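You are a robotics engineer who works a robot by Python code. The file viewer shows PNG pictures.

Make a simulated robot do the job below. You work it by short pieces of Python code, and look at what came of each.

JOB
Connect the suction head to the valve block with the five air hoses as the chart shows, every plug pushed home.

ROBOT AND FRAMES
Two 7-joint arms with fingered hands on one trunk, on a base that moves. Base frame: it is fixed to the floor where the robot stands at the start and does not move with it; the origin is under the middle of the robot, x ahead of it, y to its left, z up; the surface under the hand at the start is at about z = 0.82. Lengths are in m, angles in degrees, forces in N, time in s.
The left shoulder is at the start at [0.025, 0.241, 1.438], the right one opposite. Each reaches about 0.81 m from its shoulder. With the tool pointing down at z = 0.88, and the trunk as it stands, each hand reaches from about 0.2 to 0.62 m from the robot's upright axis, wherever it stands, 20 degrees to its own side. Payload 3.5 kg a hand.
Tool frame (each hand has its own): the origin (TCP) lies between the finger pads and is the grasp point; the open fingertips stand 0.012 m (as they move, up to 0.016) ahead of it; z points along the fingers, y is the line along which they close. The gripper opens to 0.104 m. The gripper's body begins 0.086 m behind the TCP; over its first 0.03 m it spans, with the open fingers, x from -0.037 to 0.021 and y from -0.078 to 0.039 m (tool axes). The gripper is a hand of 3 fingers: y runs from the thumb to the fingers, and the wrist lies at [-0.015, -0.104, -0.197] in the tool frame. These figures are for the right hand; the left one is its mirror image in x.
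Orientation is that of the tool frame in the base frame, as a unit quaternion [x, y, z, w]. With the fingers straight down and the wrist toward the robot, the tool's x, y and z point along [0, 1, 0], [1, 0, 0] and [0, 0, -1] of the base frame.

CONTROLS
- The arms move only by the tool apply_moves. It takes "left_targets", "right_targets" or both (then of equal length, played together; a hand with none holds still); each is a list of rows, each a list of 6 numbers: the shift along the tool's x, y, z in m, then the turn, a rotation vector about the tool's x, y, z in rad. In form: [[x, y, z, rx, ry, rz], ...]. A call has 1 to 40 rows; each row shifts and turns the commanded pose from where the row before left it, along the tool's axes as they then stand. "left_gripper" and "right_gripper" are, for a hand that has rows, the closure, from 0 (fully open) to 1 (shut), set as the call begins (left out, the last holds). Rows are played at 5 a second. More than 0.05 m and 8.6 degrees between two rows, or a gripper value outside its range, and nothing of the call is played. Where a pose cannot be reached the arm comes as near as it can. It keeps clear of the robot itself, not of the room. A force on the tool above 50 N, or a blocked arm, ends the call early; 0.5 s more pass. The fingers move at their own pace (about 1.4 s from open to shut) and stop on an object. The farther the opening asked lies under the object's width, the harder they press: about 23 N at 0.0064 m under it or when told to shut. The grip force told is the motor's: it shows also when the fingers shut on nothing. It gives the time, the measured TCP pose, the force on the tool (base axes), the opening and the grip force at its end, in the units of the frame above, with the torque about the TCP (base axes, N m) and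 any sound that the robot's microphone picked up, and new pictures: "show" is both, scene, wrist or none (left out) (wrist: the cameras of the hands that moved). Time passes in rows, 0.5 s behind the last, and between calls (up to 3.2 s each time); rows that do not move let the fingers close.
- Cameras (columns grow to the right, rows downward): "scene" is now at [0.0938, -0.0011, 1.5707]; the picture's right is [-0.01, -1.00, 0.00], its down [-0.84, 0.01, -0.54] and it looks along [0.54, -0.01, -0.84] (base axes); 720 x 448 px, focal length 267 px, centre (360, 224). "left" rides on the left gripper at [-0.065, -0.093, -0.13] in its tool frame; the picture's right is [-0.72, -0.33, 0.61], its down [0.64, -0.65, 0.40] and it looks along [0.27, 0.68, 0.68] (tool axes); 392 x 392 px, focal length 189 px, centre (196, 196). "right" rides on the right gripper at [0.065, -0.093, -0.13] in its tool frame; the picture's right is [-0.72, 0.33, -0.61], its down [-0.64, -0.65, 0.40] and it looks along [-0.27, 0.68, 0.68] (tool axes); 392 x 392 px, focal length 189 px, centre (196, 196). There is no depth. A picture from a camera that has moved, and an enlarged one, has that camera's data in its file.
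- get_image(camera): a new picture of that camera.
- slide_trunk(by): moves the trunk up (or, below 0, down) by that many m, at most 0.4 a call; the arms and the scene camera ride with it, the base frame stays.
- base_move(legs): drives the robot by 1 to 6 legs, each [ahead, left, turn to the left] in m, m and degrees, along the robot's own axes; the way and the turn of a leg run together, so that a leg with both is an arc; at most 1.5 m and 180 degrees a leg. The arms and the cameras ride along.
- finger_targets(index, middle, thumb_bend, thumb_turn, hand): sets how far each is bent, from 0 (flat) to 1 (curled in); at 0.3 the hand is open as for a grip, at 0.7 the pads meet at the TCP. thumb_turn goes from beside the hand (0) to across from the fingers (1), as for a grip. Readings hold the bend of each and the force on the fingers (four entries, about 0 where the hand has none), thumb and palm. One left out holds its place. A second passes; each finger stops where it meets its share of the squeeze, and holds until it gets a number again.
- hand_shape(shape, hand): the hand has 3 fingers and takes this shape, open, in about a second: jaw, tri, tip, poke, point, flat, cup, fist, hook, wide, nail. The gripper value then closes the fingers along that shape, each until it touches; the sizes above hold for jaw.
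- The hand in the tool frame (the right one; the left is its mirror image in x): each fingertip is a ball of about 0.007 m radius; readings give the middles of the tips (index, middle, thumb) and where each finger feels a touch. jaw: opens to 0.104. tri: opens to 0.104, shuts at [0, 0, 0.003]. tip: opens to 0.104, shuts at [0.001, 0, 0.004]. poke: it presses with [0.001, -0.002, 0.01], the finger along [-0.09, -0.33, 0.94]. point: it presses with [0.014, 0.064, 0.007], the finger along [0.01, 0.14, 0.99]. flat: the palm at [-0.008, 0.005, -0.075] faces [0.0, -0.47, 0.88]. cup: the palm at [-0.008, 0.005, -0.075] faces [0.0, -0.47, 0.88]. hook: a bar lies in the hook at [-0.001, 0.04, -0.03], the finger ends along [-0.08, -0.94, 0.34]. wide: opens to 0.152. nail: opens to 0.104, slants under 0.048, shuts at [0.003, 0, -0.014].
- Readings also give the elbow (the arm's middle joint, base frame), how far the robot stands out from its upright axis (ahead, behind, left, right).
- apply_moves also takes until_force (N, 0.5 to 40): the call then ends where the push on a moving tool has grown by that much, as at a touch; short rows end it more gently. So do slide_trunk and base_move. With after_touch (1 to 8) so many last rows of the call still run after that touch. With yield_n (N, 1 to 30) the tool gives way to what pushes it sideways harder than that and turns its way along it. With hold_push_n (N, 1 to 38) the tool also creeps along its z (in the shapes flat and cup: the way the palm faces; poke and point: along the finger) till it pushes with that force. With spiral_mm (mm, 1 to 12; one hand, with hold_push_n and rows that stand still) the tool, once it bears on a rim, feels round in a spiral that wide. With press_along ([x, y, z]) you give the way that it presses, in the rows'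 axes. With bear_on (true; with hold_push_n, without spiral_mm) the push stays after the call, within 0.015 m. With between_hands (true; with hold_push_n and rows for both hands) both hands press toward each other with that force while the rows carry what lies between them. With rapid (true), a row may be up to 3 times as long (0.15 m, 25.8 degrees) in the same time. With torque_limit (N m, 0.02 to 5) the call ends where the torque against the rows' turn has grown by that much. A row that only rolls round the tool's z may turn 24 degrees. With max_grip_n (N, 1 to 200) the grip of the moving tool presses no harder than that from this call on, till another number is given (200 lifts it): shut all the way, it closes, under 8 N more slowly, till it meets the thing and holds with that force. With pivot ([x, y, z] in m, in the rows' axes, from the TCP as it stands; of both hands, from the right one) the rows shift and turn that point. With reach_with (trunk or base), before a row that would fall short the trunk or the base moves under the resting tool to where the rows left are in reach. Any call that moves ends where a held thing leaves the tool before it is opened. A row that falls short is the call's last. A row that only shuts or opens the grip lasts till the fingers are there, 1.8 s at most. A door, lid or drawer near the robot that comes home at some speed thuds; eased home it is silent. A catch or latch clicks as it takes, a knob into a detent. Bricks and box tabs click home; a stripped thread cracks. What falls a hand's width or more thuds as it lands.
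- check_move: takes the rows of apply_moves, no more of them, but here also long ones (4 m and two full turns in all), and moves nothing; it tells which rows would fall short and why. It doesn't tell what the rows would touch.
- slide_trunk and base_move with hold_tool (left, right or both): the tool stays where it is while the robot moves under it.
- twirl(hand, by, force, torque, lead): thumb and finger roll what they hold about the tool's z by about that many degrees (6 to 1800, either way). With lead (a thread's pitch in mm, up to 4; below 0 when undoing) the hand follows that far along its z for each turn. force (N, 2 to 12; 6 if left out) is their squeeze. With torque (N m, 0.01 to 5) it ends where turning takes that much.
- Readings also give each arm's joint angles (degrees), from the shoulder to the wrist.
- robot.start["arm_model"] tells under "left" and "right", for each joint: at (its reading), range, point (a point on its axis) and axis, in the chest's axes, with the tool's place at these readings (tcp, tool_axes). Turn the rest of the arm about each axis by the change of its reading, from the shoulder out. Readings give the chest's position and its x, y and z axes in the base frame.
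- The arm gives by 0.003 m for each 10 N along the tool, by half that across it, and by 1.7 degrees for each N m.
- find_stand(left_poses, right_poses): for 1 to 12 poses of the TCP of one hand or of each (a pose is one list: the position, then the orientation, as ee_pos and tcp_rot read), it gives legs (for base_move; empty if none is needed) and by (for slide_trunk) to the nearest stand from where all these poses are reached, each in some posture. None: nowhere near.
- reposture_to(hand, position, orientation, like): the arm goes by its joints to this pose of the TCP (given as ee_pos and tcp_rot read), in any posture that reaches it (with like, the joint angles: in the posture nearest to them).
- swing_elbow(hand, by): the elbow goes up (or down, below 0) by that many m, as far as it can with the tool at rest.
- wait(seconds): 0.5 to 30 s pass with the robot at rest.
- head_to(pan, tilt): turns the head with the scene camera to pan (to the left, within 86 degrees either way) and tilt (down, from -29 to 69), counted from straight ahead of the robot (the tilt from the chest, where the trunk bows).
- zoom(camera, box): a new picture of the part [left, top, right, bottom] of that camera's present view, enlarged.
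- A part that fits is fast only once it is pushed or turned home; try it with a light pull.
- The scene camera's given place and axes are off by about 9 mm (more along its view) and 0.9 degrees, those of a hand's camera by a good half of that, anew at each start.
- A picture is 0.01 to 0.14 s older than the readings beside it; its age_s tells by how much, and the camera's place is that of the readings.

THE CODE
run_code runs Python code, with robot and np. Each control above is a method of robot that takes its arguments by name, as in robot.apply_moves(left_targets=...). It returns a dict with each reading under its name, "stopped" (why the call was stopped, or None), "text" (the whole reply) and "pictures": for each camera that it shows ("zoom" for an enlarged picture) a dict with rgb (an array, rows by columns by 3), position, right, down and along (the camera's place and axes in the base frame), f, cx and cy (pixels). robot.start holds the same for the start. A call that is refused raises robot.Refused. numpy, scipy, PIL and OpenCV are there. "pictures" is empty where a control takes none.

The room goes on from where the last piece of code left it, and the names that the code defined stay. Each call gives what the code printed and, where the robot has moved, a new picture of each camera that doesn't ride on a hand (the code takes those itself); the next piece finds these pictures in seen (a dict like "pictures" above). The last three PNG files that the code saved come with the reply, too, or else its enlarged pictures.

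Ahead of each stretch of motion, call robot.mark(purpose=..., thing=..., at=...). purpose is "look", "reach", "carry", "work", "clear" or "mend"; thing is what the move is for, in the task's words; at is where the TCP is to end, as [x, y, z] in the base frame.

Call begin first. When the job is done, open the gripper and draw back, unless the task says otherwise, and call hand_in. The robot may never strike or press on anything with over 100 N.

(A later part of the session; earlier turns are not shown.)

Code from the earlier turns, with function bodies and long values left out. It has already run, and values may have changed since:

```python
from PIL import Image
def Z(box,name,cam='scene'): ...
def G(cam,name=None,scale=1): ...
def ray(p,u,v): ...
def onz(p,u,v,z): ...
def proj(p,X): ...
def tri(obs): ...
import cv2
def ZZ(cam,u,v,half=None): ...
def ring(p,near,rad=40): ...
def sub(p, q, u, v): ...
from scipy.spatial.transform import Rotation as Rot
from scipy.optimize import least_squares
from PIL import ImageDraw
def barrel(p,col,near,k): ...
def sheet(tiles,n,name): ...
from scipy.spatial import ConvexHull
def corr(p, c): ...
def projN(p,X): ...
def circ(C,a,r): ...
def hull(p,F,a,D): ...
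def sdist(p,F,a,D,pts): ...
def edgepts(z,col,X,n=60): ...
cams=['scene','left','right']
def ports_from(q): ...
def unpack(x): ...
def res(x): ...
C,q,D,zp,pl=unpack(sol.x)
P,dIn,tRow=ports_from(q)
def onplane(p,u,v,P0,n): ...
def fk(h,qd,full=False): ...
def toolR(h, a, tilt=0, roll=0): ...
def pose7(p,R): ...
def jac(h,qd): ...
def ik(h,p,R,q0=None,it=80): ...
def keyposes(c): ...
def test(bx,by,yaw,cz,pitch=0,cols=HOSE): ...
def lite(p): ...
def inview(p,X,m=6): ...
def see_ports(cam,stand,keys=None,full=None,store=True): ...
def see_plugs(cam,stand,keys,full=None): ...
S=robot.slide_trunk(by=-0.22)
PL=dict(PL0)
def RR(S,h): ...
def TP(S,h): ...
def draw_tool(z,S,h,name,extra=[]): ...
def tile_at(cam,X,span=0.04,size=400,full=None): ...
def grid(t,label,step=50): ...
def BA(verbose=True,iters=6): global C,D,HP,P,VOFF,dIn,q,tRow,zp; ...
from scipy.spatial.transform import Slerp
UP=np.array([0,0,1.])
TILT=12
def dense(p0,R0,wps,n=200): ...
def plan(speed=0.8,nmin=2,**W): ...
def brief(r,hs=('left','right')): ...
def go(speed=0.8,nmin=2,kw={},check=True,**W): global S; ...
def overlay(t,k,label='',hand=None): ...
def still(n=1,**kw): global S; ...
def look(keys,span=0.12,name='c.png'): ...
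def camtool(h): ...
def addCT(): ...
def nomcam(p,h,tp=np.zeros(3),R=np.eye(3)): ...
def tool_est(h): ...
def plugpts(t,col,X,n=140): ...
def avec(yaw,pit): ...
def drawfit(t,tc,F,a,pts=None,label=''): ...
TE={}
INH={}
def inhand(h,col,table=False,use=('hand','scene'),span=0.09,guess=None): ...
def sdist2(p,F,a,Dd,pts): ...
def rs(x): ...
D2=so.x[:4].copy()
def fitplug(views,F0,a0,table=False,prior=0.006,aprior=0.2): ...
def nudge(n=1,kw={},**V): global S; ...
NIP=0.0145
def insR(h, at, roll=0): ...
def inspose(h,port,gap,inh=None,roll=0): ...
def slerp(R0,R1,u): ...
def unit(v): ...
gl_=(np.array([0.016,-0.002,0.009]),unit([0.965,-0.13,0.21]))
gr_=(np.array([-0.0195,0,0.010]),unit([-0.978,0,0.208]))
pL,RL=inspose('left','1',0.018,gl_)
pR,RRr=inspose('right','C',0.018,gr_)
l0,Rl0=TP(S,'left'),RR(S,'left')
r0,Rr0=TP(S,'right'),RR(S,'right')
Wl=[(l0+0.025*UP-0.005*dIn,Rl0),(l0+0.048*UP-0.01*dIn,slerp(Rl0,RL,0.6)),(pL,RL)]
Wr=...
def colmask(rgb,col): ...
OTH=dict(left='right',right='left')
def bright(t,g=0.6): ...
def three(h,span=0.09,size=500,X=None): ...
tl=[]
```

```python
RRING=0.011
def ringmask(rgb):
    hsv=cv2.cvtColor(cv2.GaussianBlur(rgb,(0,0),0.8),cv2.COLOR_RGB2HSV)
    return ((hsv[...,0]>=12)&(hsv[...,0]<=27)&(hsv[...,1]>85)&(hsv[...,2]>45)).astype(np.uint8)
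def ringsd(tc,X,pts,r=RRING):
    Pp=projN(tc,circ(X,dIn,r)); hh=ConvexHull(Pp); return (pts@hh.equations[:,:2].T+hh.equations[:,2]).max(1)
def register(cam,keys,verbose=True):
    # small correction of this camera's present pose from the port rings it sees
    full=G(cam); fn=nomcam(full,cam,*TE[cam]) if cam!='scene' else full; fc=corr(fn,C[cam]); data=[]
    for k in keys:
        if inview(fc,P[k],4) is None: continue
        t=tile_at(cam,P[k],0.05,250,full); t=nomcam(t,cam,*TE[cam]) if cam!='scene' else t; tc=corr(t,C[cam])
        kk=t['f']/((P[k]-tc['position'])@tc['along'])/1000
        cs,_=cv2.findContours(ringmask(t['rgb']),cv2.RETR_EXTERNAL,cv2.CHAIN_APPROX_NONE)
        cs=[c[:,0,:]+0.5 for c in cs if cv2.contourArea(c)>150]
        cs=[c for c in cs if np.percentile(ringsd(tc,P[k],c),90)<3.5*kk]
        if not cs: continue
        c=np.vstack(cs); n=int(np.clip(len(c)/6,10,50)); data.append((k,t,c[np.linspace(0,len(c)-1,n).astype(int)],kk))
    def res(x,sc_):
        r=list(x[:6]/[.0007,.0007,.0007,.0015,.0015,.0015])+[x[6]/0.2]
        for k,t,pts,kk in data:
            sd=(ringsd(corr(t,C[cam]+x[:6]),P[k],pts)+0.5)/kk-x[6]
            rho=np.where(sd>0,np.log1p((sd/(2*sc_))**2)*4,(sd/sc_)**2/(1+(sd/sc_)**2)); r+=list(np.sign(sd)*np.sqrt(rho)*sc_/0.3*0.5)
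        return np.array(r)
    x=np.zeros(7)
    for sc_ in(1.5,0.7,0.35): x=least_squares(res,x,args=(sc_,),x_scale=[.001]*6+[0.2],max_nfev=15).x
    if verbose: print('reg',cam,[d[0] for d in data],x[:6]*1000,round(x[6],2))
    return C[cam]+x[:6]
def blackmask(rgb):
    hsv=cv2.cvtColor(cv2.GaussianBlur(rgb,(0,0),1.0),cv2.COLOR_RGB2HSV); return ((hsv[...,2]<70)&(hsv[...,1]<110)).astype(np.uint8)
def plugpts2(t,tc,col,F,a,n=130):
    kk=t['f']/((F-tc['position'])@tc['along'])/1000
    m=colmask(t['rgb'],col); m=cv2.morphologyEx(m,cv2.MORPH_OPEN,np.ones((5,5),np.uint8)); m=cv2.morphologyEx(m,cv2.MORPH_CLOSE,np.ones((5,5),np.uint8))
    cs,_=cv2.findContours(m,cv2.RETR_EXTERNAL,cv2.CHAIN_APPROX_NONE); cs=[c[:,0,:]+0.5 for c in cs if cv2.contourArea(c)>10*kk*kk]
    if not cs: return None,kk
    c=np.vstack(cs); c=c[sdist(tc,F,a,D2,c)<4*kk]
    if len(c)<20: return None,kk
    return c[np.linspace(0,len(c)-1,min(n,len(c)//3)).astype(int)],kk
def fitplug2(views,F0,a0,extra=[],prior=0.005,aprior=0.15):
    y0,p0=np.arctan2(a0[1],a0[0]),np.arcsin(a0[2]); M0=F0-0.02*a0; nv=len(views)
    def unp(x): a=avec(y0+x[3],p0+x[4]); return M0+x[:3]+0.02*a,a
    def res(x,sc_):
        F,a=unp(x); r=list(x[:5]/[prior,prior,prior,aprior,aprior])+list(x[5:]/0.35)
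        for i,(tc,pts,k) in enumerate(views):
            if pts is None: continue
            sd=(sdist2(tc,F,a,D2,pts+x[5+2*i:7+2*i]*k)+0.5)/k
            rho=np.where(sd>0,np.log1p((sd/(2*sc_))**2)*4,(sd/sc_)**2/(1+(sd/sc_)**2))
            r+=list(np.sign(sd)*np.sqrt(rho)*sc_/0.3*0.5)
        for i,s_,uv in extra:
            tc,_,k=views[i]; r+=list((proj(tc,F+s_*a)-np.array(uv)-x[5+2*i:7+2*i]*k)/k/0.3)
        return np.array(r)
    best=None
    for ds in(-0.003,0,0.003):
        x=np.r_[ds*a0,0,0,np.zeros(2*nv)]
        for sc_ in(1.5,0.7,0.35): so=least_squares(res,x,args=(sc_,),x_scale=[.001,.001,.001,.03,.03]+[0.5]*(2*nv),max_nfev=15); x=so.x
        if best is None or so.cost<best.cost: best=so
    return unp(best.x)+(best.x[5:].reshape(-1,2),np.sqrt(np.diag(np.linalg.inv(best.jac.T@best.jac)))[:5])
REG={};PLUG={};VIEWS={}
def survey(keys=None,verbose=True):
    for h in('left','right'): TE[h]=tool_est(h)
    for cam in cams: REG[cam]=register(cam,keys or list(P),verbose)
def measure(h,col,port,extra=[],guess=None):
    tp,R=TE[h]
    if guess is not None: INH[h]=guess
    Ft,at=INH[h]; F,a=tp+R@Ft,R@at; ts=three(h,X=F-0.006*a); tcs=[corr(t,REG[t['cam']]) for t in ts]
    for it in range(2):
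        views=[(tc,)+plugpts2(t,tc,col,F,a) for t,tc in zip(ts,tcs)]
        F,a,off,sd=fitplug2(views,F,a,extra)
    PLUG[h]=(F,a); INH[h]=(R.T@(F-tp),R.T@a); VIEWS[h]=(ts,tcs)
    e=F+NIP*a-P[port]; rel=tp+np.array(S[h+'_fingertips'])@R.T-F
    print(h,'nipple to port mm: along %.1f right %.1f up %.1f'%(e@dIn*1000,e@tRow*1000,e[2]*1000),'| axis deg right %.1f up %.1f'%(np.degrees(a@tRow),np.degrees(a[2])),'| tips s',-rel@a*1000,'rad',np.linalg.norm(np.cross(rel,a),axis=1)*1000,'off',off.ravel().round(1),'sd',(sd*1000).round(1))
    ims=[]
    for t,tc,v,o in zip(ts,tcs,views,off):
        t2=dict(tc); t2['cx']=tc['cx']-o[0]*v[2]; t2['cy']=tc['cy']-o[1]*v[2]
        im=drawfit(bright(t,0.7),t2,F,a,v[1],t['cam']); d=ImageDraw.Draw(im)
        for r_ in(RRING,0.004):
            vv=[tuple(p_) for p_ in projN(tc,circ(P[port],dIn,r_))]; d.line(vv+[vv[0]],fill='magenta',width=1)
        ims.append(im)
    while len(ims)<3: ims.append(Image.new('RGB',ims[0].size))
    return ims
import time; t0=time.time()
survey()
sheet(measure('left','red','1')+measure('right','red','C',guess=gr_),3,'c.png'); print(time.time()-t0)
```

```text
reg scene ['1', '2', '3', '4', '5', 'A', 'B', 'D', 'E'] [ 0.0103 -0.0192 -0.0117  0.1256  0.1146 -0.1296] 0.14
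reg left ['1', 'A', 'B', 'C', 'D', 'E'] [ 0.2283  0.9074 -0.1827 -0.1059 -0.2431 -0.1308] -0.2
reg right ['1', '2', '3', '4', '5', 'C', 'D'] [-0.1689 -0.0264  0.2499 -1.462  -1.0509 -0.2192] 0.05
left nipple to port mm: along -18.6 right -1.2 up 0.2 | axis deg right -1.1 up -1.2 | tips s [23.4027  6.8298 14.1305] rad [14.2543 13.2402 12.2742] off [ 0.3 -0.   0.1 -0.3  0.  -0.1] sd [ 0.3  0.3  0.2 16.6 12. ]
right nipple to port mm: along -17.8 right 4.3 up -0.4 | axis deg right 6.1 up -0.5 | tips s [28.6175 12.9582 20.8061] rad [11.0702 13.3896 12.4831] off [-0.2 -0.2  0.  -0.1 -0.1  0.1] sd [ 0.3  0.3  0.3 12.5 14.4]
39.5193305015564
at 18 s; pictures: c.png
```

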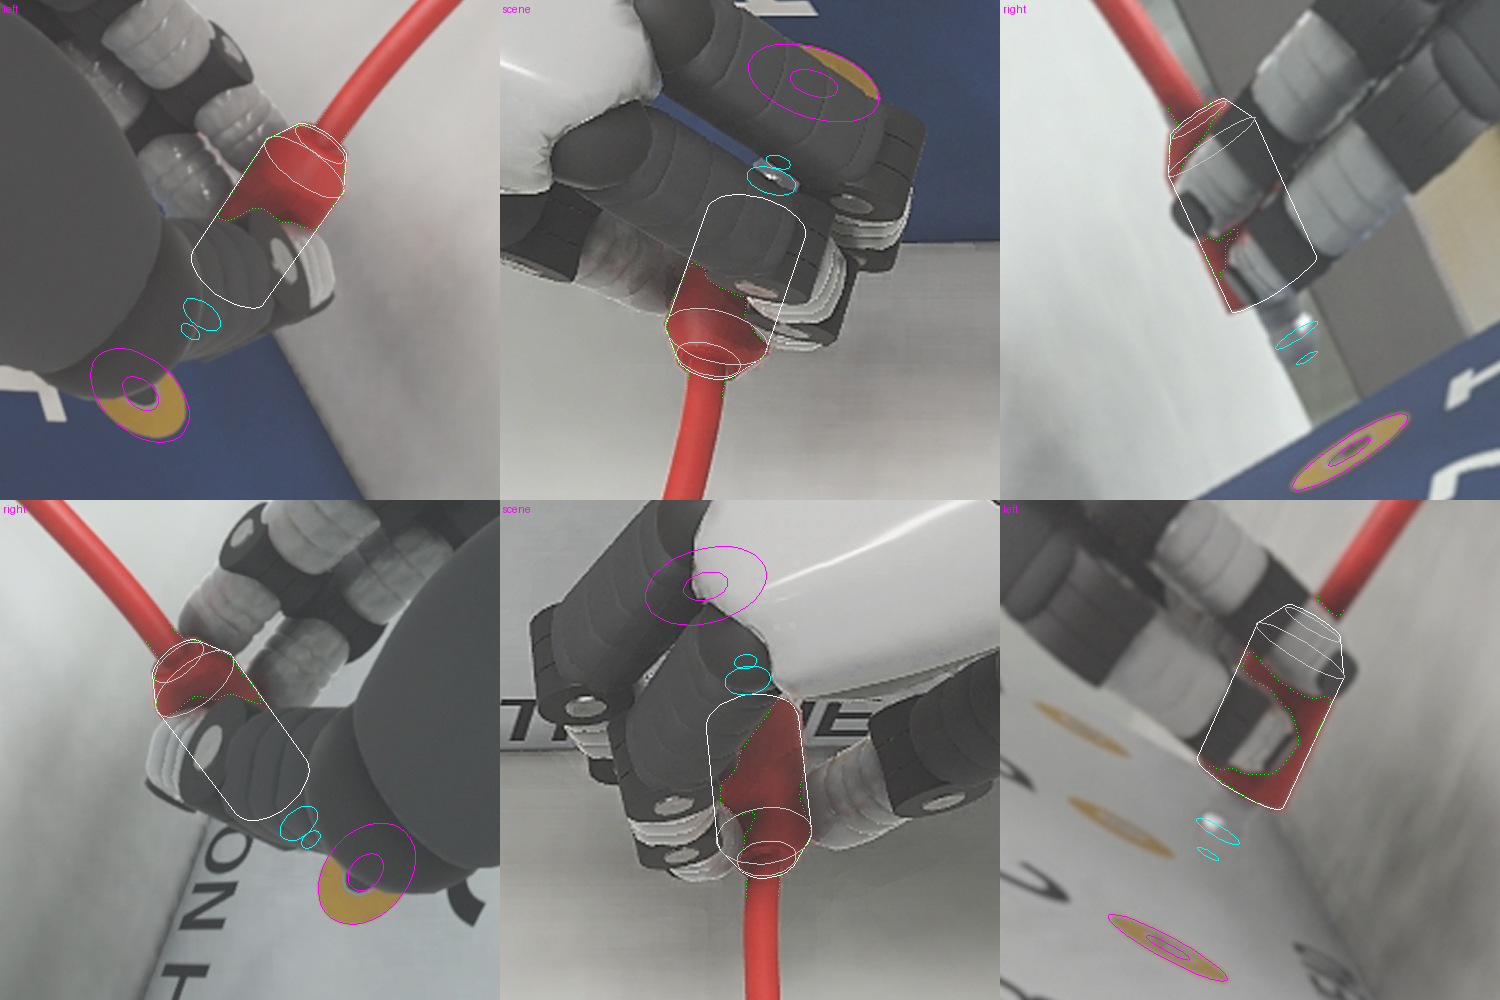

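```python
def aligned(h,port,gap):
    # TCP pose (in terms of the present TCP reading) that puts the plug on the port's axis
    F,a=PLUG[h]; ax=np.cross(a,dIn); n=np.linalg.norm(ax); dR=Rot.from_rotvec(ax/n*np.arctan2(n,a@dIn)).as_matrix()
    tp=TP(S,h); return P[port]-(gap+NIP)*dIn+dR@(tp-F),dR@RR(S,h)
robot.mark(purpose='carry',thing='red hose plugs to ports 1 and C',at=list(map(float,aligned('left','1',0.004)[0])))
go(left=[aligned('left','1',0.004)],right=[aligned('right','C',0.004)],speed=0.4)
survey()
sheet(measure('left','red','1')+measure('right','red','C'),3,'c.png')
```

```text
t 19.2 stopped: None
  left pos [0.6358, 0.307, 0.8737] F [0.3, -0.3, 0.2] w 0.0113 grip 22.8 ff [11.4, 8.6, 0.0, 0.0, 20.1, 0.2] q [48.1, 40.5, -23.8, 64.0, 84.4, -90.3, -101.5]
  right pos [0.7034, -0.2293, 0.8768] F [0.0, -0.2, -0.7] w 0.0106 grip 15.8 ff [9.7, 3.5, 0.0, 0.0, 12.8, 0.0] q [48.3, 36.6, -38.3, 83.1, 82.4, -76.9, -76.0]
  NOTE ["left joints allow a turn about the tool's z of: [90.0, -310.0]", "right joints allow a turn about the tool's z of: [190.0, -130.0]"]
  err left [ 0.3435  0.7566 -1.4402] deg [ 0.1936  0.0186 -0.0136]
  err right [0.4644 1.5754 0.2816] deg [ 0.2604 -0.6092 -0.1885]
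reg scene ['2', '3', '4', '5', 'A', 'B', 'C', 'D', 'E'] [ 0.0791 -0.0191  0.0456  0.0483  0.0744 -0.1648] 0.14
reg left ['1', 'A', 'B', 'C', 'D'] [-0.0638 -0.22   -0.3238  0.6524 -0.8198 -0.2578] -0.21
reg right ['1', '2', '3', '4', '5', 'C', 'D'] [-0.3717  0.3405 -0.0361 -0.7665 -1.6487 -0.8686] 0.01
left nipple to port mm: along -4.9 right 1.4 up -1.3 | axis deg right 4.7 up -0.6 | tips s [22.167   5.6706 12.8875] rad [12.5217 12.8547 12.7013] off [ 0.3 -0.   0.2 -0.4  0.  -0.2] sd [ 0.3  0.   0.3 15.3 11.3]
right nipple to port mm: along -4.1 right 1.1 up 0.2 | axis deg right 2.0 up 0.1 | tips s [29.1657 13.5959 20.6275] rad [11.2763 14.1617 12.124 ] off [-0.2 -0.1  0.  -0.  -0.2  0.1] sd [ 0.3  0.3  0.3 13.3 14.5]
at 19 s; pictures: scene, c.png
```

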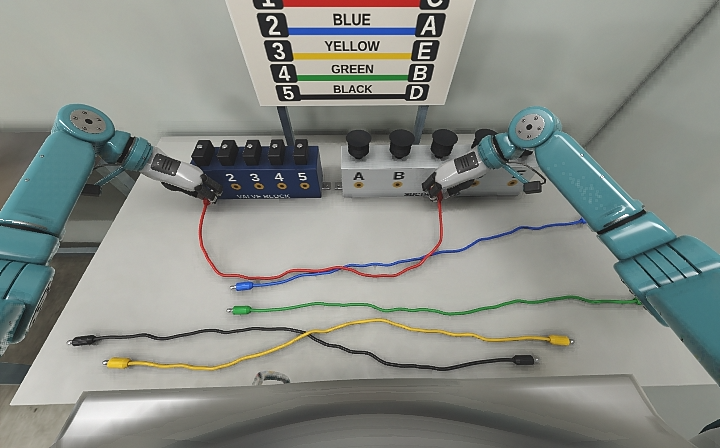

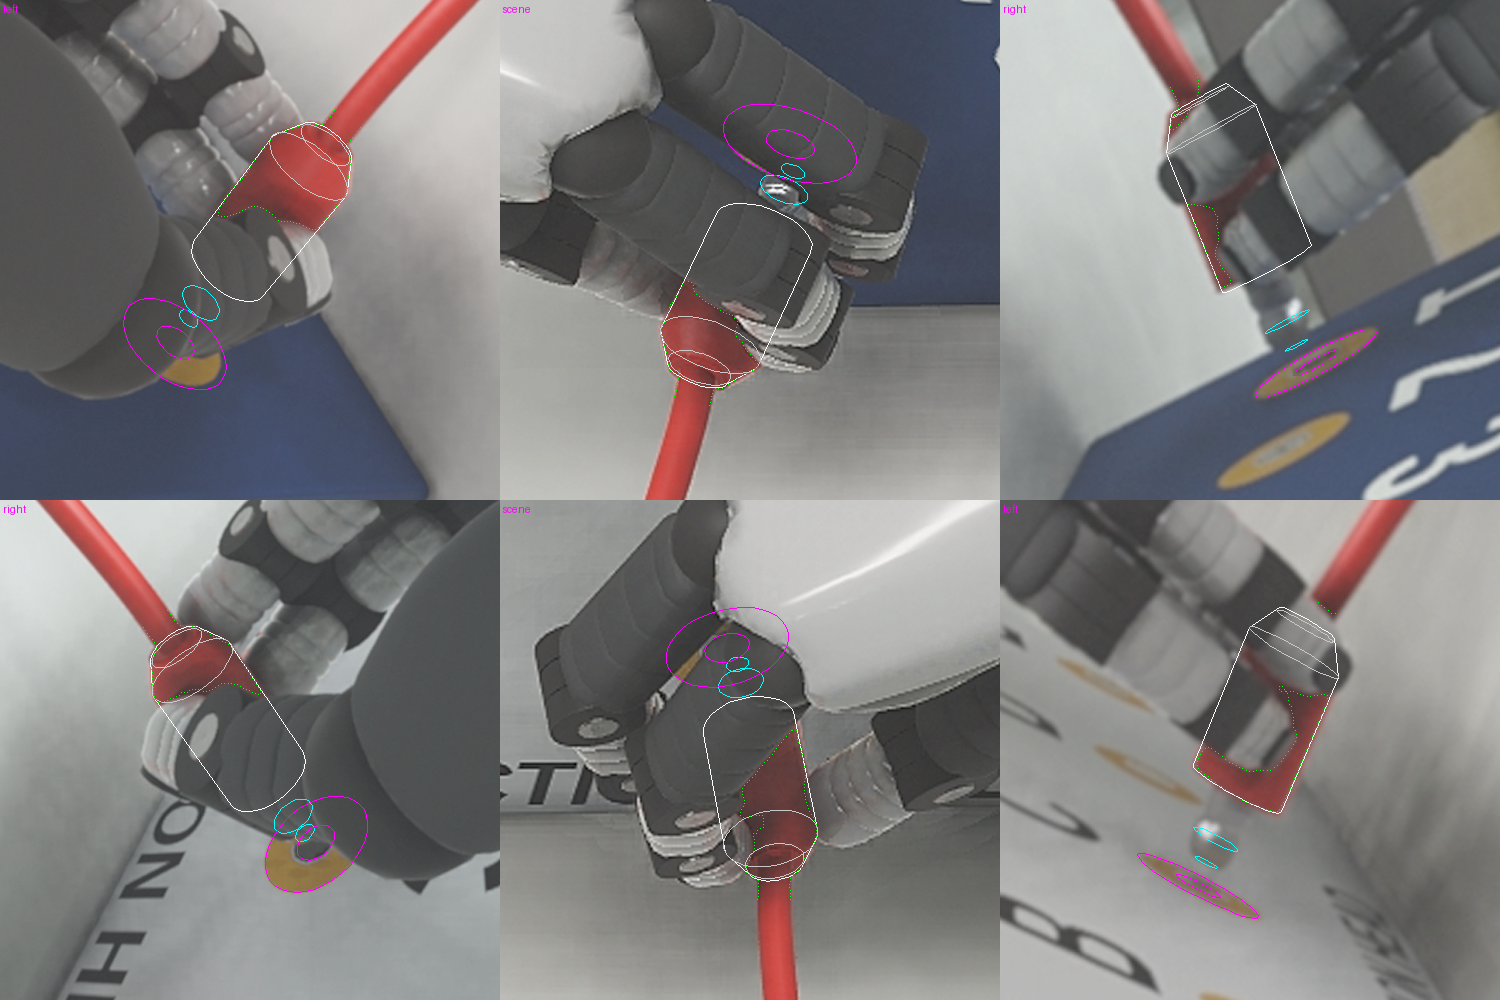

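```python
def rows_of(h,poses):
    p,R=TP(S,h),RR(S,h); rows=[]
    for p2,R2 in poses:
        rows.append(list(map(float,np.r_[R.T@(p2-p),Rot.from_matrix(R.T@R2).as_rotvec()]))); p,R=p2,R2
    return rows
def feed(h,port,depth,force,step=0.002,gap=0.002):
    global S
    p,R=aligned(h,port,gap); n=int(np.ceil((depth+gap)/step))
    p0,R0=TP(S,h),RR(S,h); m=max(1,int(np.ceil(max(np.linalg.norm(p-p0)/0.005,np.degrees(Rot.from_matrix(R@R0.T).magnitude())/3))))
    poses=[(p0+(p-p0)*(i+1)/m,slerp(R0,R,(i+1)/m)) for i in range(m)]+[(p+dIn*(depth+gap)*(i+1)/n,R) for i in range(n)]
    S=robot.apply_moves(**{h+'_targets':rows_of(h,poses)},until_force=force); brief(S,[h])
    print('  depth by arm mm',((TP(S,h)-p)@dIn-gap)*1000,'force along',np.array(S[h+'_wrist_force'])@dIn)
robot.mark(purpose='work',thing='red plug into valve port 1',at=list(map(float,aligned('left','1',-NIP)[0])))
feed('left','1',0.016,10)
survey()
sheet(measure('left','red','1'),3,'c.png')
```

```text
t 22.2 stopped: stopped in row 11 (left hand): the force on the tool changed by as much as was asked; the commanded pose now lies on the row's line, as far along as the tool got
  left pos [0.6508, 0.3072, 0.8746] F [-3.2, -1.0, 2.4] w 0.0108 grip 23.2 ff [12.4, 8.0, 0.0, 0.1, 20.8, 0.0] q [49.0, 39.3, -23.5, 62.9, 82.7, -87.5, -98.2]
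  NOTE ["left joints allow a turn about the tool's z of: [90.0, -300.0]", "stopped in row 11 (left hand): the force on the tool changed by as much as was asked; the commanded pose now lies on the row's line, as far along as the tool got"]
  depth by arm mm 10.141253145926028 force along -3.306477067942126
reg scene ['2', '3', '4', '5', 'A', 'B', 'C', 'D', 'E'] [ 0.0891 -0.0188  0.0085  0.0767  0.0638 -0.1338] 0.14
reg left ['5', 'A', 'B', 'C', 'D'] [-0.3188 -0.0547 -0.3028  1.3635 -1.0105 -0.0069] -0.03
reg right ['1', '2', '3', '4', '5', 'C', 'D'] [-0.3195  0.392   0.0489 -0.8832 -1.6724 -0.7404] 0.02
left nipple to port mm: along 8.4 right 0.3 up 0.3 | axis deg right -2.4 up 0.5 | tips s [21.8672  4.1878 12.6914] rad [12.9379 13.5748 12.0452] off [ 0.2 -0.1  0.1 -0.2  0.  -0. ] sd [ 0.3  0.3  0.2 14.7  9.6]
at 22 s; pictures: scene, c.png
```

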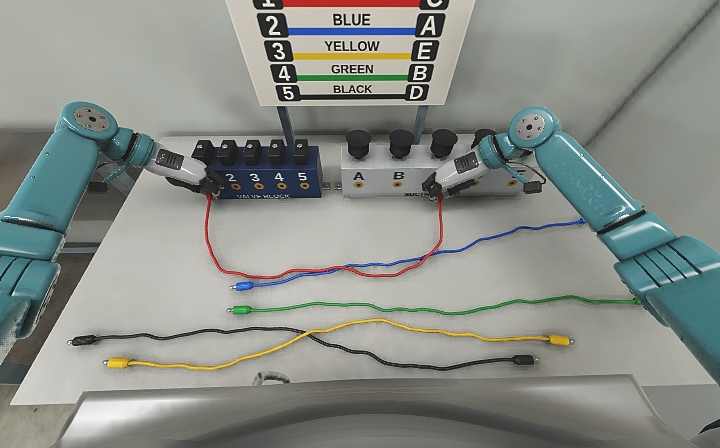

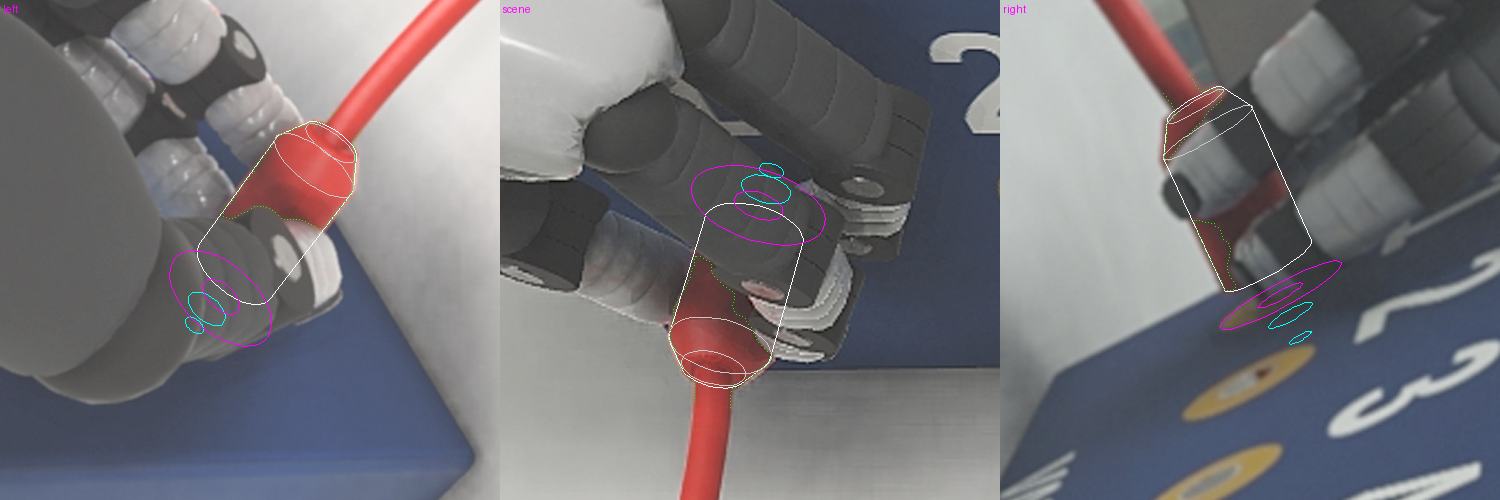

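```python
def push(h,dist,force,step=0.001,lat=np.zeros(3)):
    global S
    p0,R=TP(S,h),RR(S,h); n=int(np.ceil(abs(dist)/step))
    S=robot.apply_moves(**{h+'_targets':rows_of(h,[(p0+(dIn*dist+lat)*(i+1)/n,R) for i in range(n)])},until_force=force); brief(S,[h])
    print('  moved mm',((TP(S,h)-p0)@dIn)*1000,'force along',np.array(S[h+'_wrist_force'])@dIn)
push('left',0.009,20,step=0.0012)
survey(verbose=False)
sheet(measure('left','red','1'),3,'c.png')
```

```text
t 24.1 stopped: None
  left pos [0.654, 0.3091, 0.8756] F [-16.0, -4.5, 2.9] w 0.0111 grip 23.2 ff [12.5, 11.6, 0.0, 0.0, 20.3, 0.1] q [51.1, 38.2, -24.2, 59.4, 82.3, -88.3, -99.6]
  NOTE ["left joints allow a turn about the tool's z of: [80.0, -290.0]"]
  moved mm 3.429212558806153 force along -16.46419895589727
left nipple to port mm: along 10.3 right 0.0 up 0.4 | axis deg right -1.4 up 0.8 | tips s [20.7485  2.8312 13.1736] rad [12.581  12.6041 13.1412] off [ 0.1 -0.1 -0.  -0.3 -0.2 -0.1] sd [ 0.2  0.3  0.2 11.   8.6]
at 24 s; pictures: scene, c.png
```

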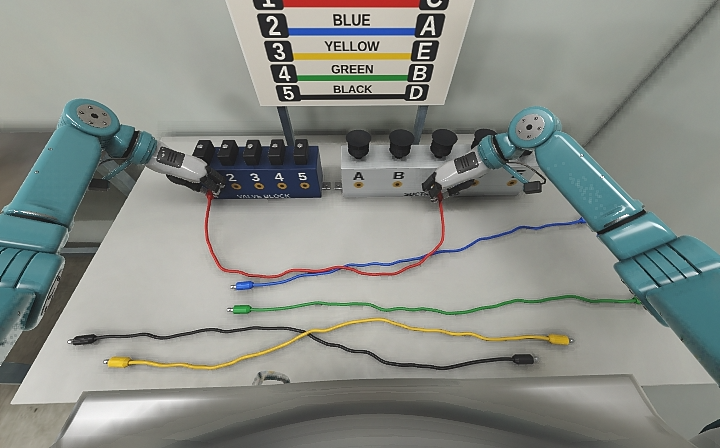

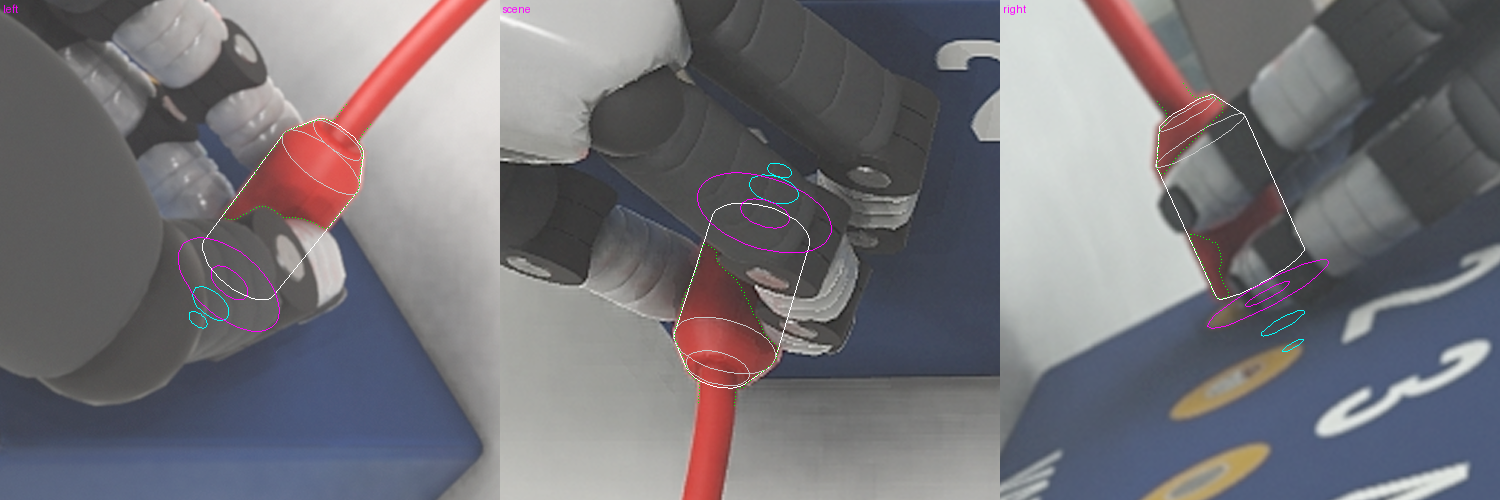

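```python
def nomin(h,s0=0.022,dz=0.0035):
    s=1 if h=='left' else -1; at=np.array([s*np.cos(np.radians(TILT)),0,np.sin(np.radians(TILT))]); return at*s0+np.array([0,0,dz]),at
h='left'; F,a=PLUG[h]; Ft,at=nomin(h,0.0225); Rg=toolR(h,dIn,TILT)
pg=P['1']+((F-P['1'])@dIn)*dIn-Rg@Ft+(TP(S,h)-TE[h][0])
print((pg-TP(S,h))*1000,np.degrees(Rot.from_matrix(Rg@RR(S,h).T).as_rotvec()))
robot.mark(purpose='mend',thing='red plug in valve port 1',at=list(map(float,pg)))
p0,R0=TP(S,h),RR(S,h); pe=pg-0.0045*dIn   # the command stands ahead of the loaded hand
S=robot.apply_moves(left_targets=rows_of(h,[(p0-0.003*dIn,R0),(p0+(pe-p0)*0.55,slerp(R0,Rg,0.3)),(p0+(pe-p0)*0.85,slerp(R0,Rg,0.7)),(pe,Rg)]),left_gripper=0.76); brief(S,[h])
print((pg-TP(S,h))*1000,np.degrees(Rot.from_matrix(Rg@RR(S,h).T).as_rotvec()))
survey(verbose=False)
tp,R=TE[h]; sheet(measure('left','red','1',guess=(R.T@(F-tp),R.T@a)),3,'c.png')
```

```text
[-10.4437  -1.6217  -2.4076] [0.0327 1.4451 4.3952]
t 25.3 stopped: None
  left pos [0.6456, 0.3077, 0.8713] F [-1.2, 0.4, 0.4] w 0.0261 grip 0.1 ff [0.1, 0.0, 0.0, 0.0, 0.0, 0.0] q [46.4, 40.3, -22.7, 66.7, 81.8, -85.4, -92.3]
  NOTE ["left joints allow a turn about the tool's z of: [100.0, -290.0]"]
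[-2.0437 -0.2217  1.8924] [-0.6556  0.5084 -0.5336]
left nipple to port mm: along 10.4 right 0.2 up 0.1 | axis deg right -1.1 up 1.0 | tips s [26.2551 10.6994 21.0672] rad [18.2025 18.7811 22.0797] off [ 0.2 -0.1 -0.  -0.2  0.   0. ] sd [ 0.3  0.3  0.4 10.3 13.2]
at 25 s; pictures: scene, c.png
```

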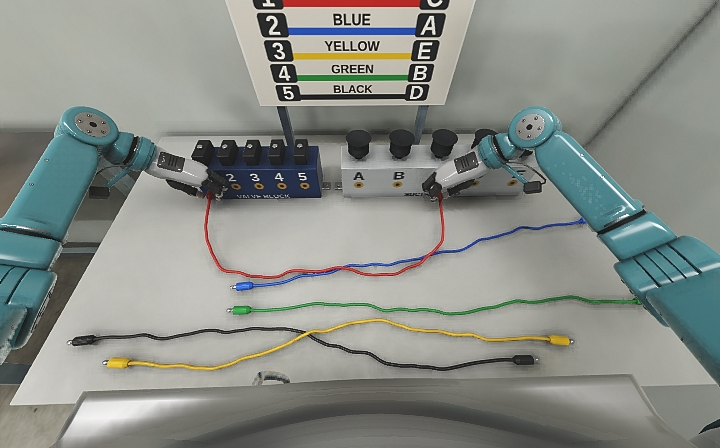

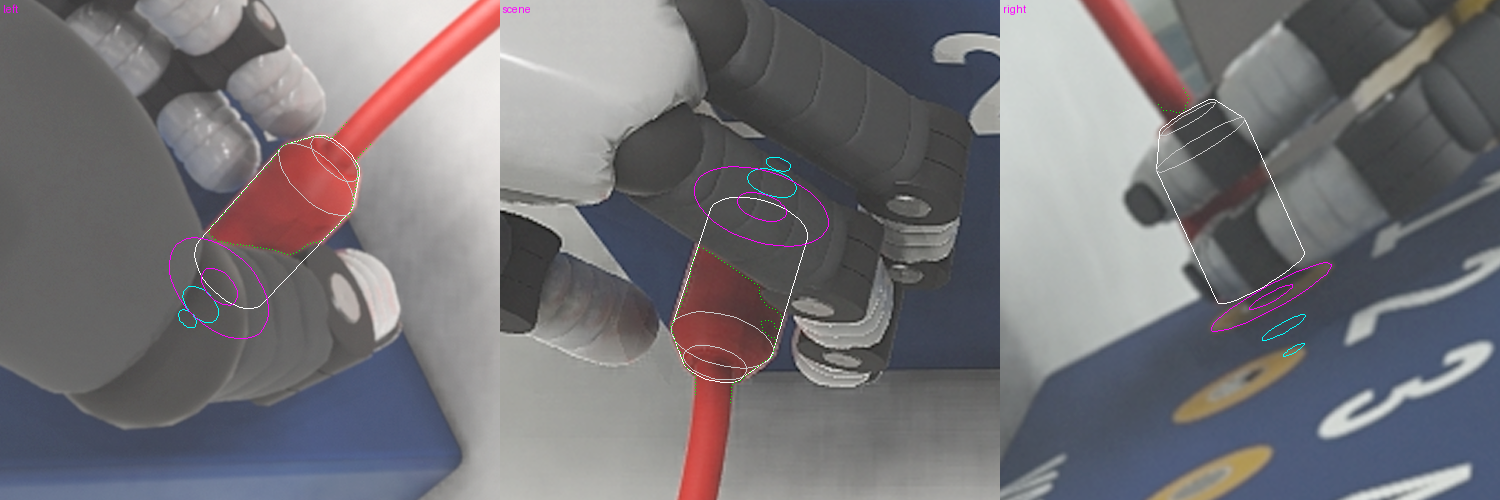

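```python
nudge(left=0.0015*tRow+0.0015*UP-0.001*dIn)
still(1,left_gripper=1.0)
robot.mark(purpose='work',thing='red plug into valve port 1',at=list(map(float,TP(S,'left')+0.005*dIn)))
push('left',0.012,22,step=0.0012)
survey(verbose=False)
sheet(measure('left','red','1'),3,'c.png')
```

```text
t 25.8 stopped: None
  left pos [0.6456, 0.3063, 0.873] F [-0.2, 0.1, -0.2] w 0.0263 grip 0.0 ff [0.0, 0.0, 0.0, 0.0, 0.1, 0.0] q [46.3, 40.3, -22.6, 67.3, 81.8, -85.4, -91.9]
  NOTE ["left joints allow a turn about the tool's z of: [100.0, -290.0]"]
t 27.4 stopped: None
  left pos [0.6456, 0.3068, 0.8734] F [0.4, 2.1, -0.4] w 0.0103 grip 21.1 ff [12.2, 5.9, 0.0, 0.0, 21.6, 0.1] q [46.3, 40.4, -22.6, 67.4, 81.8, -85.4, -91.8]
  NOTE ["left joints allow a turn about the tool's z of: [100.0, -290.0]"]
t 30.1 stopped: None
  left pos [0.6529, 0.3059, 0.8752] F [-14.2, -1.3, 2.0] w 0.0114 grip 23.3 ff [14.9, 7.2, 0.0, 0.0, 22.8, 0.0] q [48.9, 38.9, -23.5, 63.4, 81.1, -86.4, -93.2]
  NOTE ["left joints allow a turn about the tool's z of: [90.0, -280.0]", 'heard: snap']
  moved mm 7.109064944230567 force along -14.244622430564363
left nipple to port mm: along 13.9 right -0.4 up 0.0 | axis deg right -3.3 up -0.5 | tips s [25.0031  8.1769 19.8   ] rad [11.989  14.1149 13.7937] off [ 0.1 -0.1 -0.  -0.3 -0.1 -0. ] sd [ 0.3  0.3  0.3 13.4 18.7]
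at 30 s; pictures: scene, c.png
```

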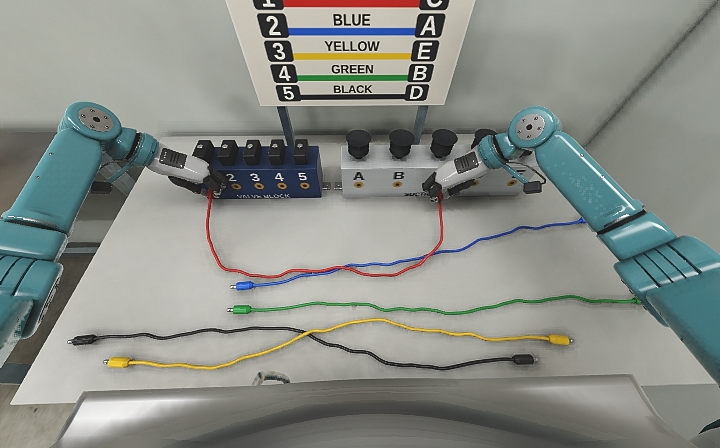

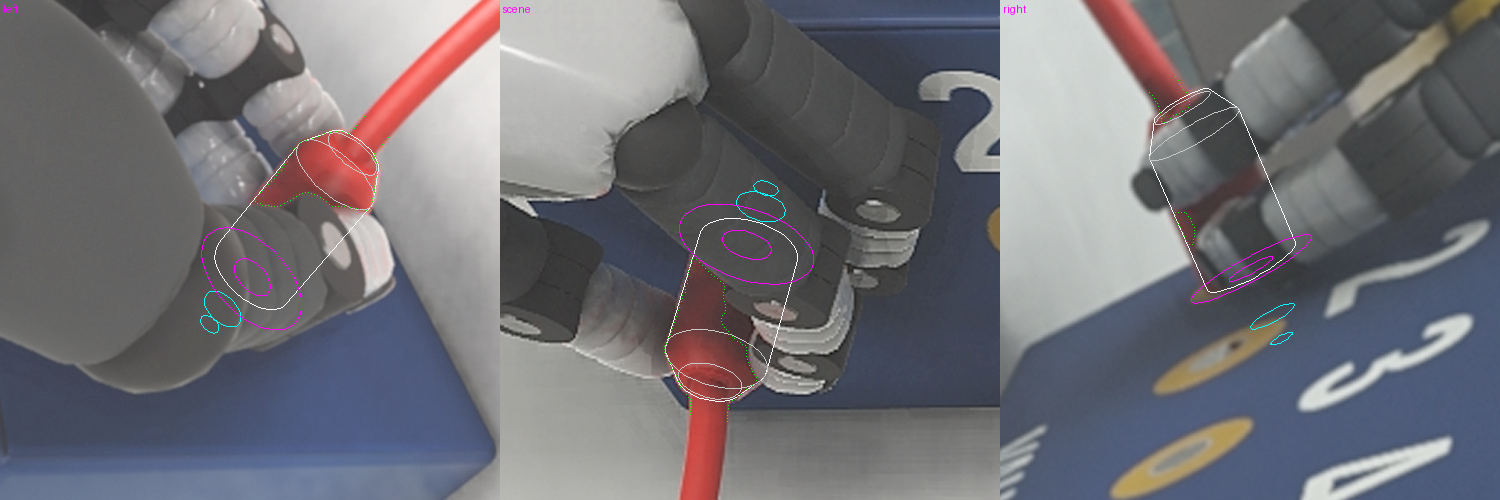

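```python
robot.mark(purpose='work',thing='light pull on the red plug in port 1',at=list(map(float,TP(S,'left')-0.002*dIn)))
p0=TP(S,'left'); nudge(3,left=-0.0075*dIn); print('pull N',np.array(S['left_wrist_force'])@dIn,'moved',(TP(S,'left')-p0)@dIn*1000)
survey(verbose=False)
sheet(measure('left','red','1')+measure('right','red','C'),3,'c.png')
```

```text
t 30.9 stopped: None
  left pos [0.6498, 0.3071, 0.8733] F [-2.2, 0.6, 1.8] w 0.0109 grip 22.5 ff [14.8, 7.9, 0.0, 0.1, 23.3, 0.1] q [47.5, 39.6, -23.0, 65.4, 81.4, -85.7, -92.6]
  NOTE ["left joints allow a turn about the tool's z of: [100.0, -290.0]"]
pull N -2.097623045890815 moved -2.9073912197784892
left nipple to port mm: along 14.0 right 0.4 up 0.1 | axis deg right -1.5 up -0.2 | tips s [26.2369 10.0443 21.0318] rad [12.5915 12.9982 12.9445] off [ 0.  -0.  -0.  -0.2 -0.2 -0.1] sd [ 0.3  0.3  0.3 14.9 19.7]
right nipple to port mm: along -3.9 right 1.5 up -0.7 | axis deg right 1.8 up -0.8 | tips s [29.6178 13.7486 20.9909] rad [12.1032 14.9966 13.2014] off [-0.2  0.  -0.1 -0.1 -0.1 -0. ] sd [ 0.3  0.3  0.3 13.  13.5]
at 31 s; pictures: scene, c.png
```

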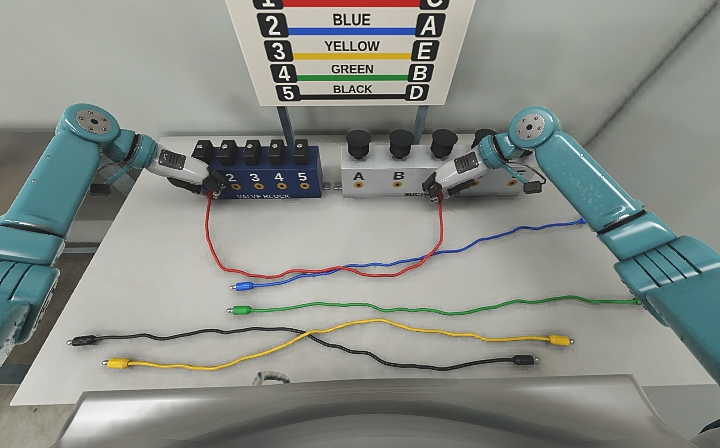

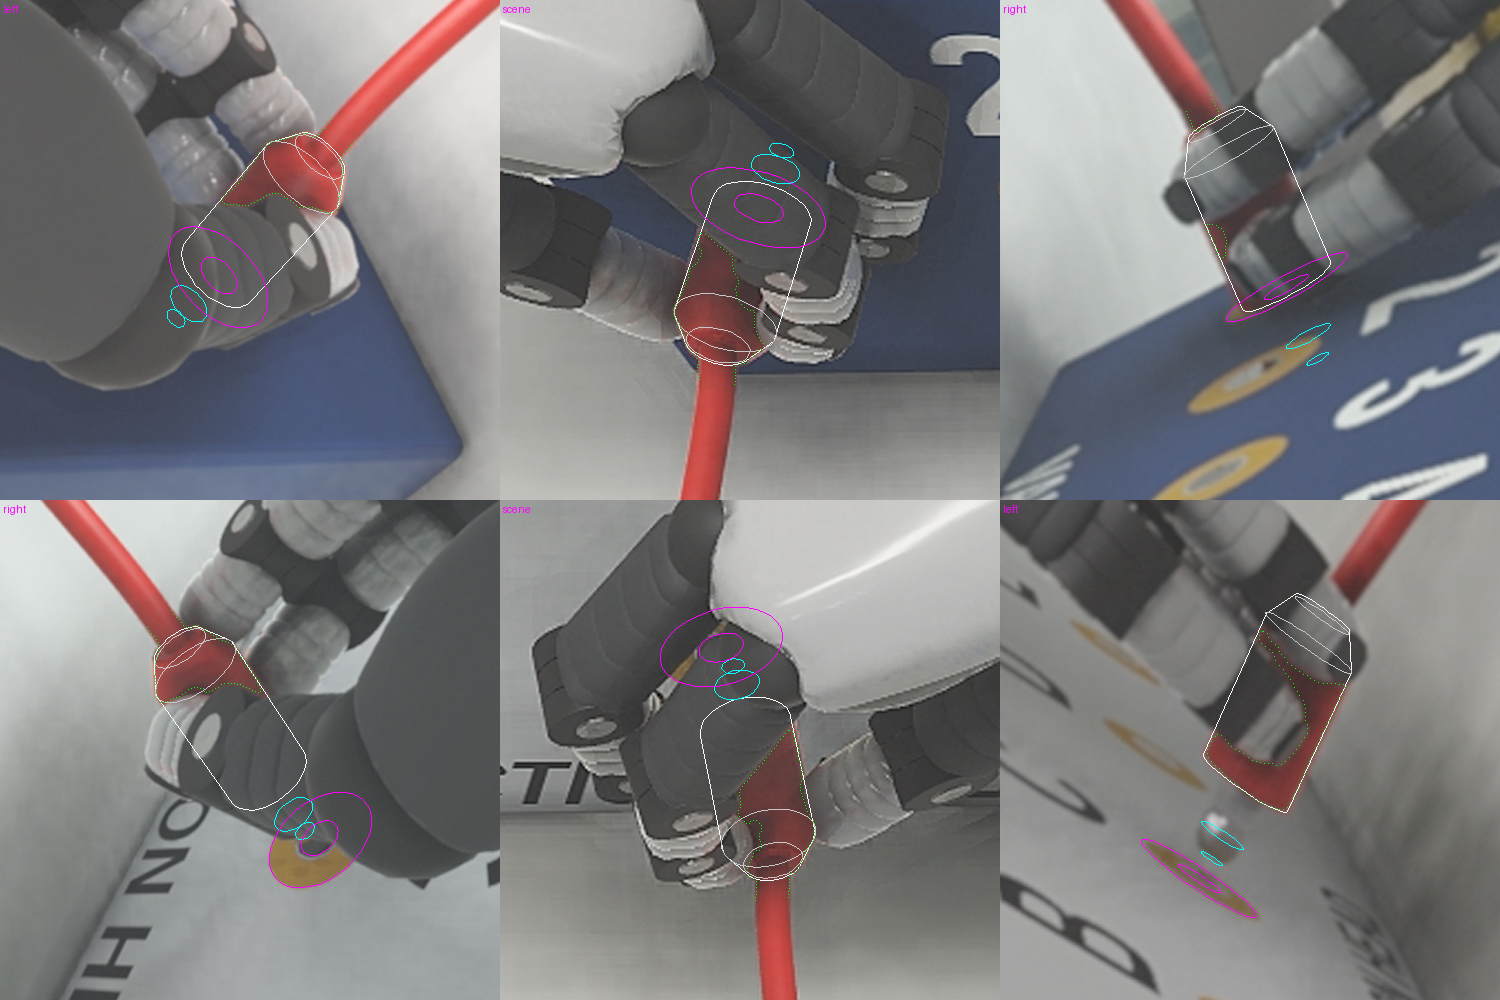

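```python
nudge(2,left=-0.0045*dIn); print('pull N',np.array(S['left_wrist_force'])@dIn)
robot.mark(purpose='work',thing='red plug into suction head port C',at=list(map(float,aligned('right','C',-NIP)[0])))
feed('right','C',0.024,20)
survey(verbose=False)
sheet(measure('left','red','1')+measure('right','red','C'),3,'c.png')
```

```text
t 31.6 stopped: None
  left pos [0.6471, 0.3056, 0.8728] F [3.2, 2.4, 0.4] w 0.0105 grip 23.0 ff [11.2, 8.4, 0.1, 0.1, 22.6, 0.0] q [46.3, 40.2, -22.5, 67.1, 81.7, -85.3, -92.0]
  NOTE ["left joints allow a turn about the tool's z of: [100.0, -290.0]"]
pull N 3.497398942619528
t 34.9 stopped: stopped in row 14 (right hand): the force on the tool changed by as much as was asked; the commanded pose now lies on the row's line, as far along as the tool got
  right pos [0.7185, -0.2291, 0.8754] F [-3.0, -0.6, 1.1] w 0.0116 grip 22.8 ff [14.8, 5.6, 0.0, 0.0, 20.1, 0.1] q [51.2, 34.0, -38.9, 76.9, 82.8, -78.4, -80.7]
  NOTE ["right joints allow a turn about the tool's z of: [230.0, -120.0]", "stopped in row 14 (right hand): the force on the tool changed by as much as was asked; the commanded pose now lies on the row's line, as far along as the tool got"]
  depth by arm mm 11.882722635051403 force along -3.0537964421217265
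left nipple to port mm: along 13.8 right 0.6 up -0.4 | axis deg right -1.7 up -0.1 | tips s [29.3413 13.9952 22.9869] rad [11.6348 12.9237 13.2952] off [ 0.1 -0.   0.  -0.1  0.   0. ] sd [ 0.4  0.3  0.4 20.9 28.3]
right nipple to port mm: along 10.4 right -0.1 up -0.3 | axis deg right 1.9 up 1.3 | tips s [29.2852 12.1016 20.762 ] rad [10.6582 13.2789 14.6393] off [-0.1  0.  -0.1 -0.1 -0.1 -0. ] sd [ 0.3  0.3  0.3 14.3 14.5]
at 35 s; pictures: scene, c.png
```

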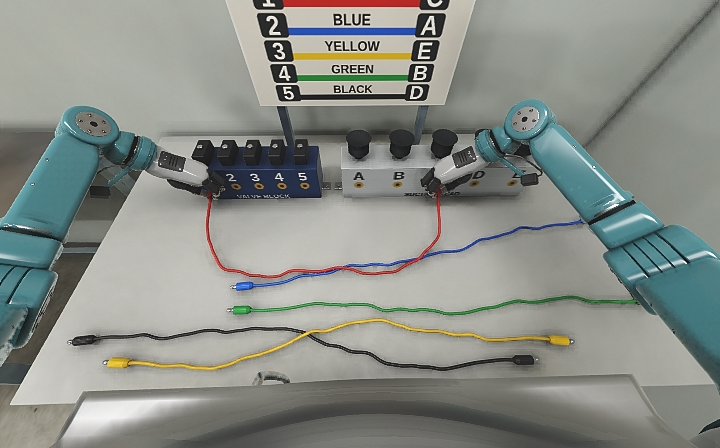

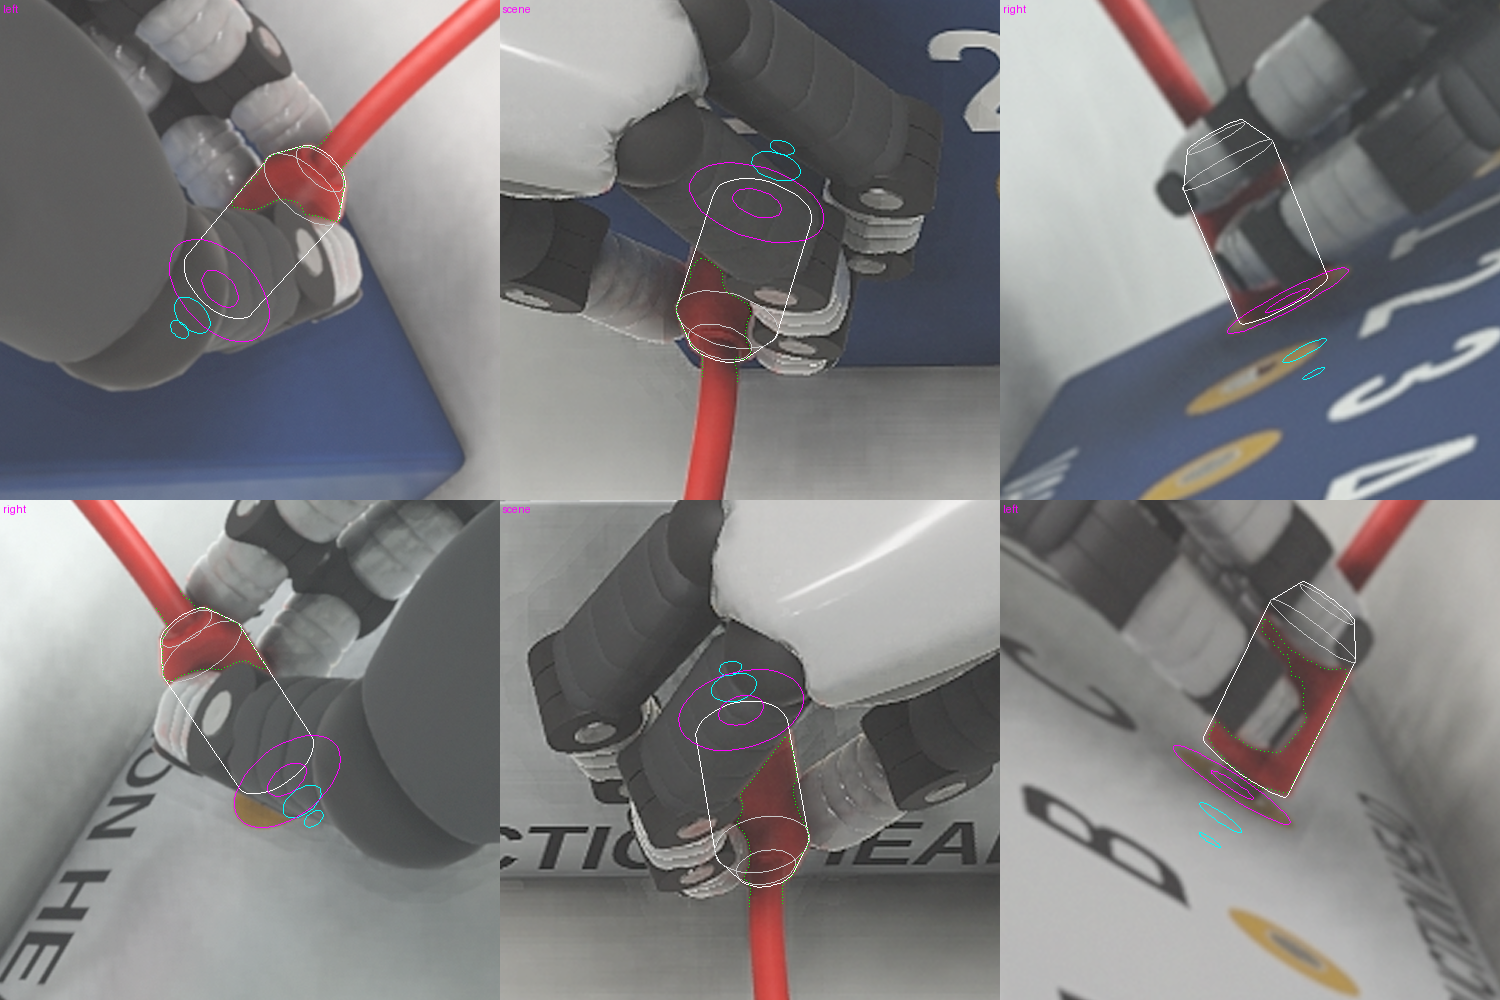

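```python
push('right',0.014,27,step=0.0015)
survey(verbose=False)
sheet(measure('right','red','C'),3,'c.png')
```

```text
t 37.2 stopped: None
  right pos [0.7234, -0.2259, 0.8762] F [-23.1, -4.8, 3.8] w 0.0115 grip 22.7 ff [20.2, 5.6, 0.0, 0.1, 20.9, 0.0] q [52.6, 32.7, -39.2, 74.1, 82.9, -79.2, -81.8]
  NOTE ["right joints allow a turn about the tool's z of: [280.0, -110.0]"]
  moved mm 5.290615066263478 force along -23.538779702510105
right nipple to port mm: along 10.4 right 0.4 up -0.6 | axis deg right 4.5 up 0.7 | tips s [28.1209  9.7033 20.5629] rad [11.2434 13.8855 13.6328] off [-0.2  0.1 -0.2  0.  -0.2 -0.1] sd [ 0.3  0.3  0.3 11.7 14.5]
at 37 s; pictures: scene, c.png
```

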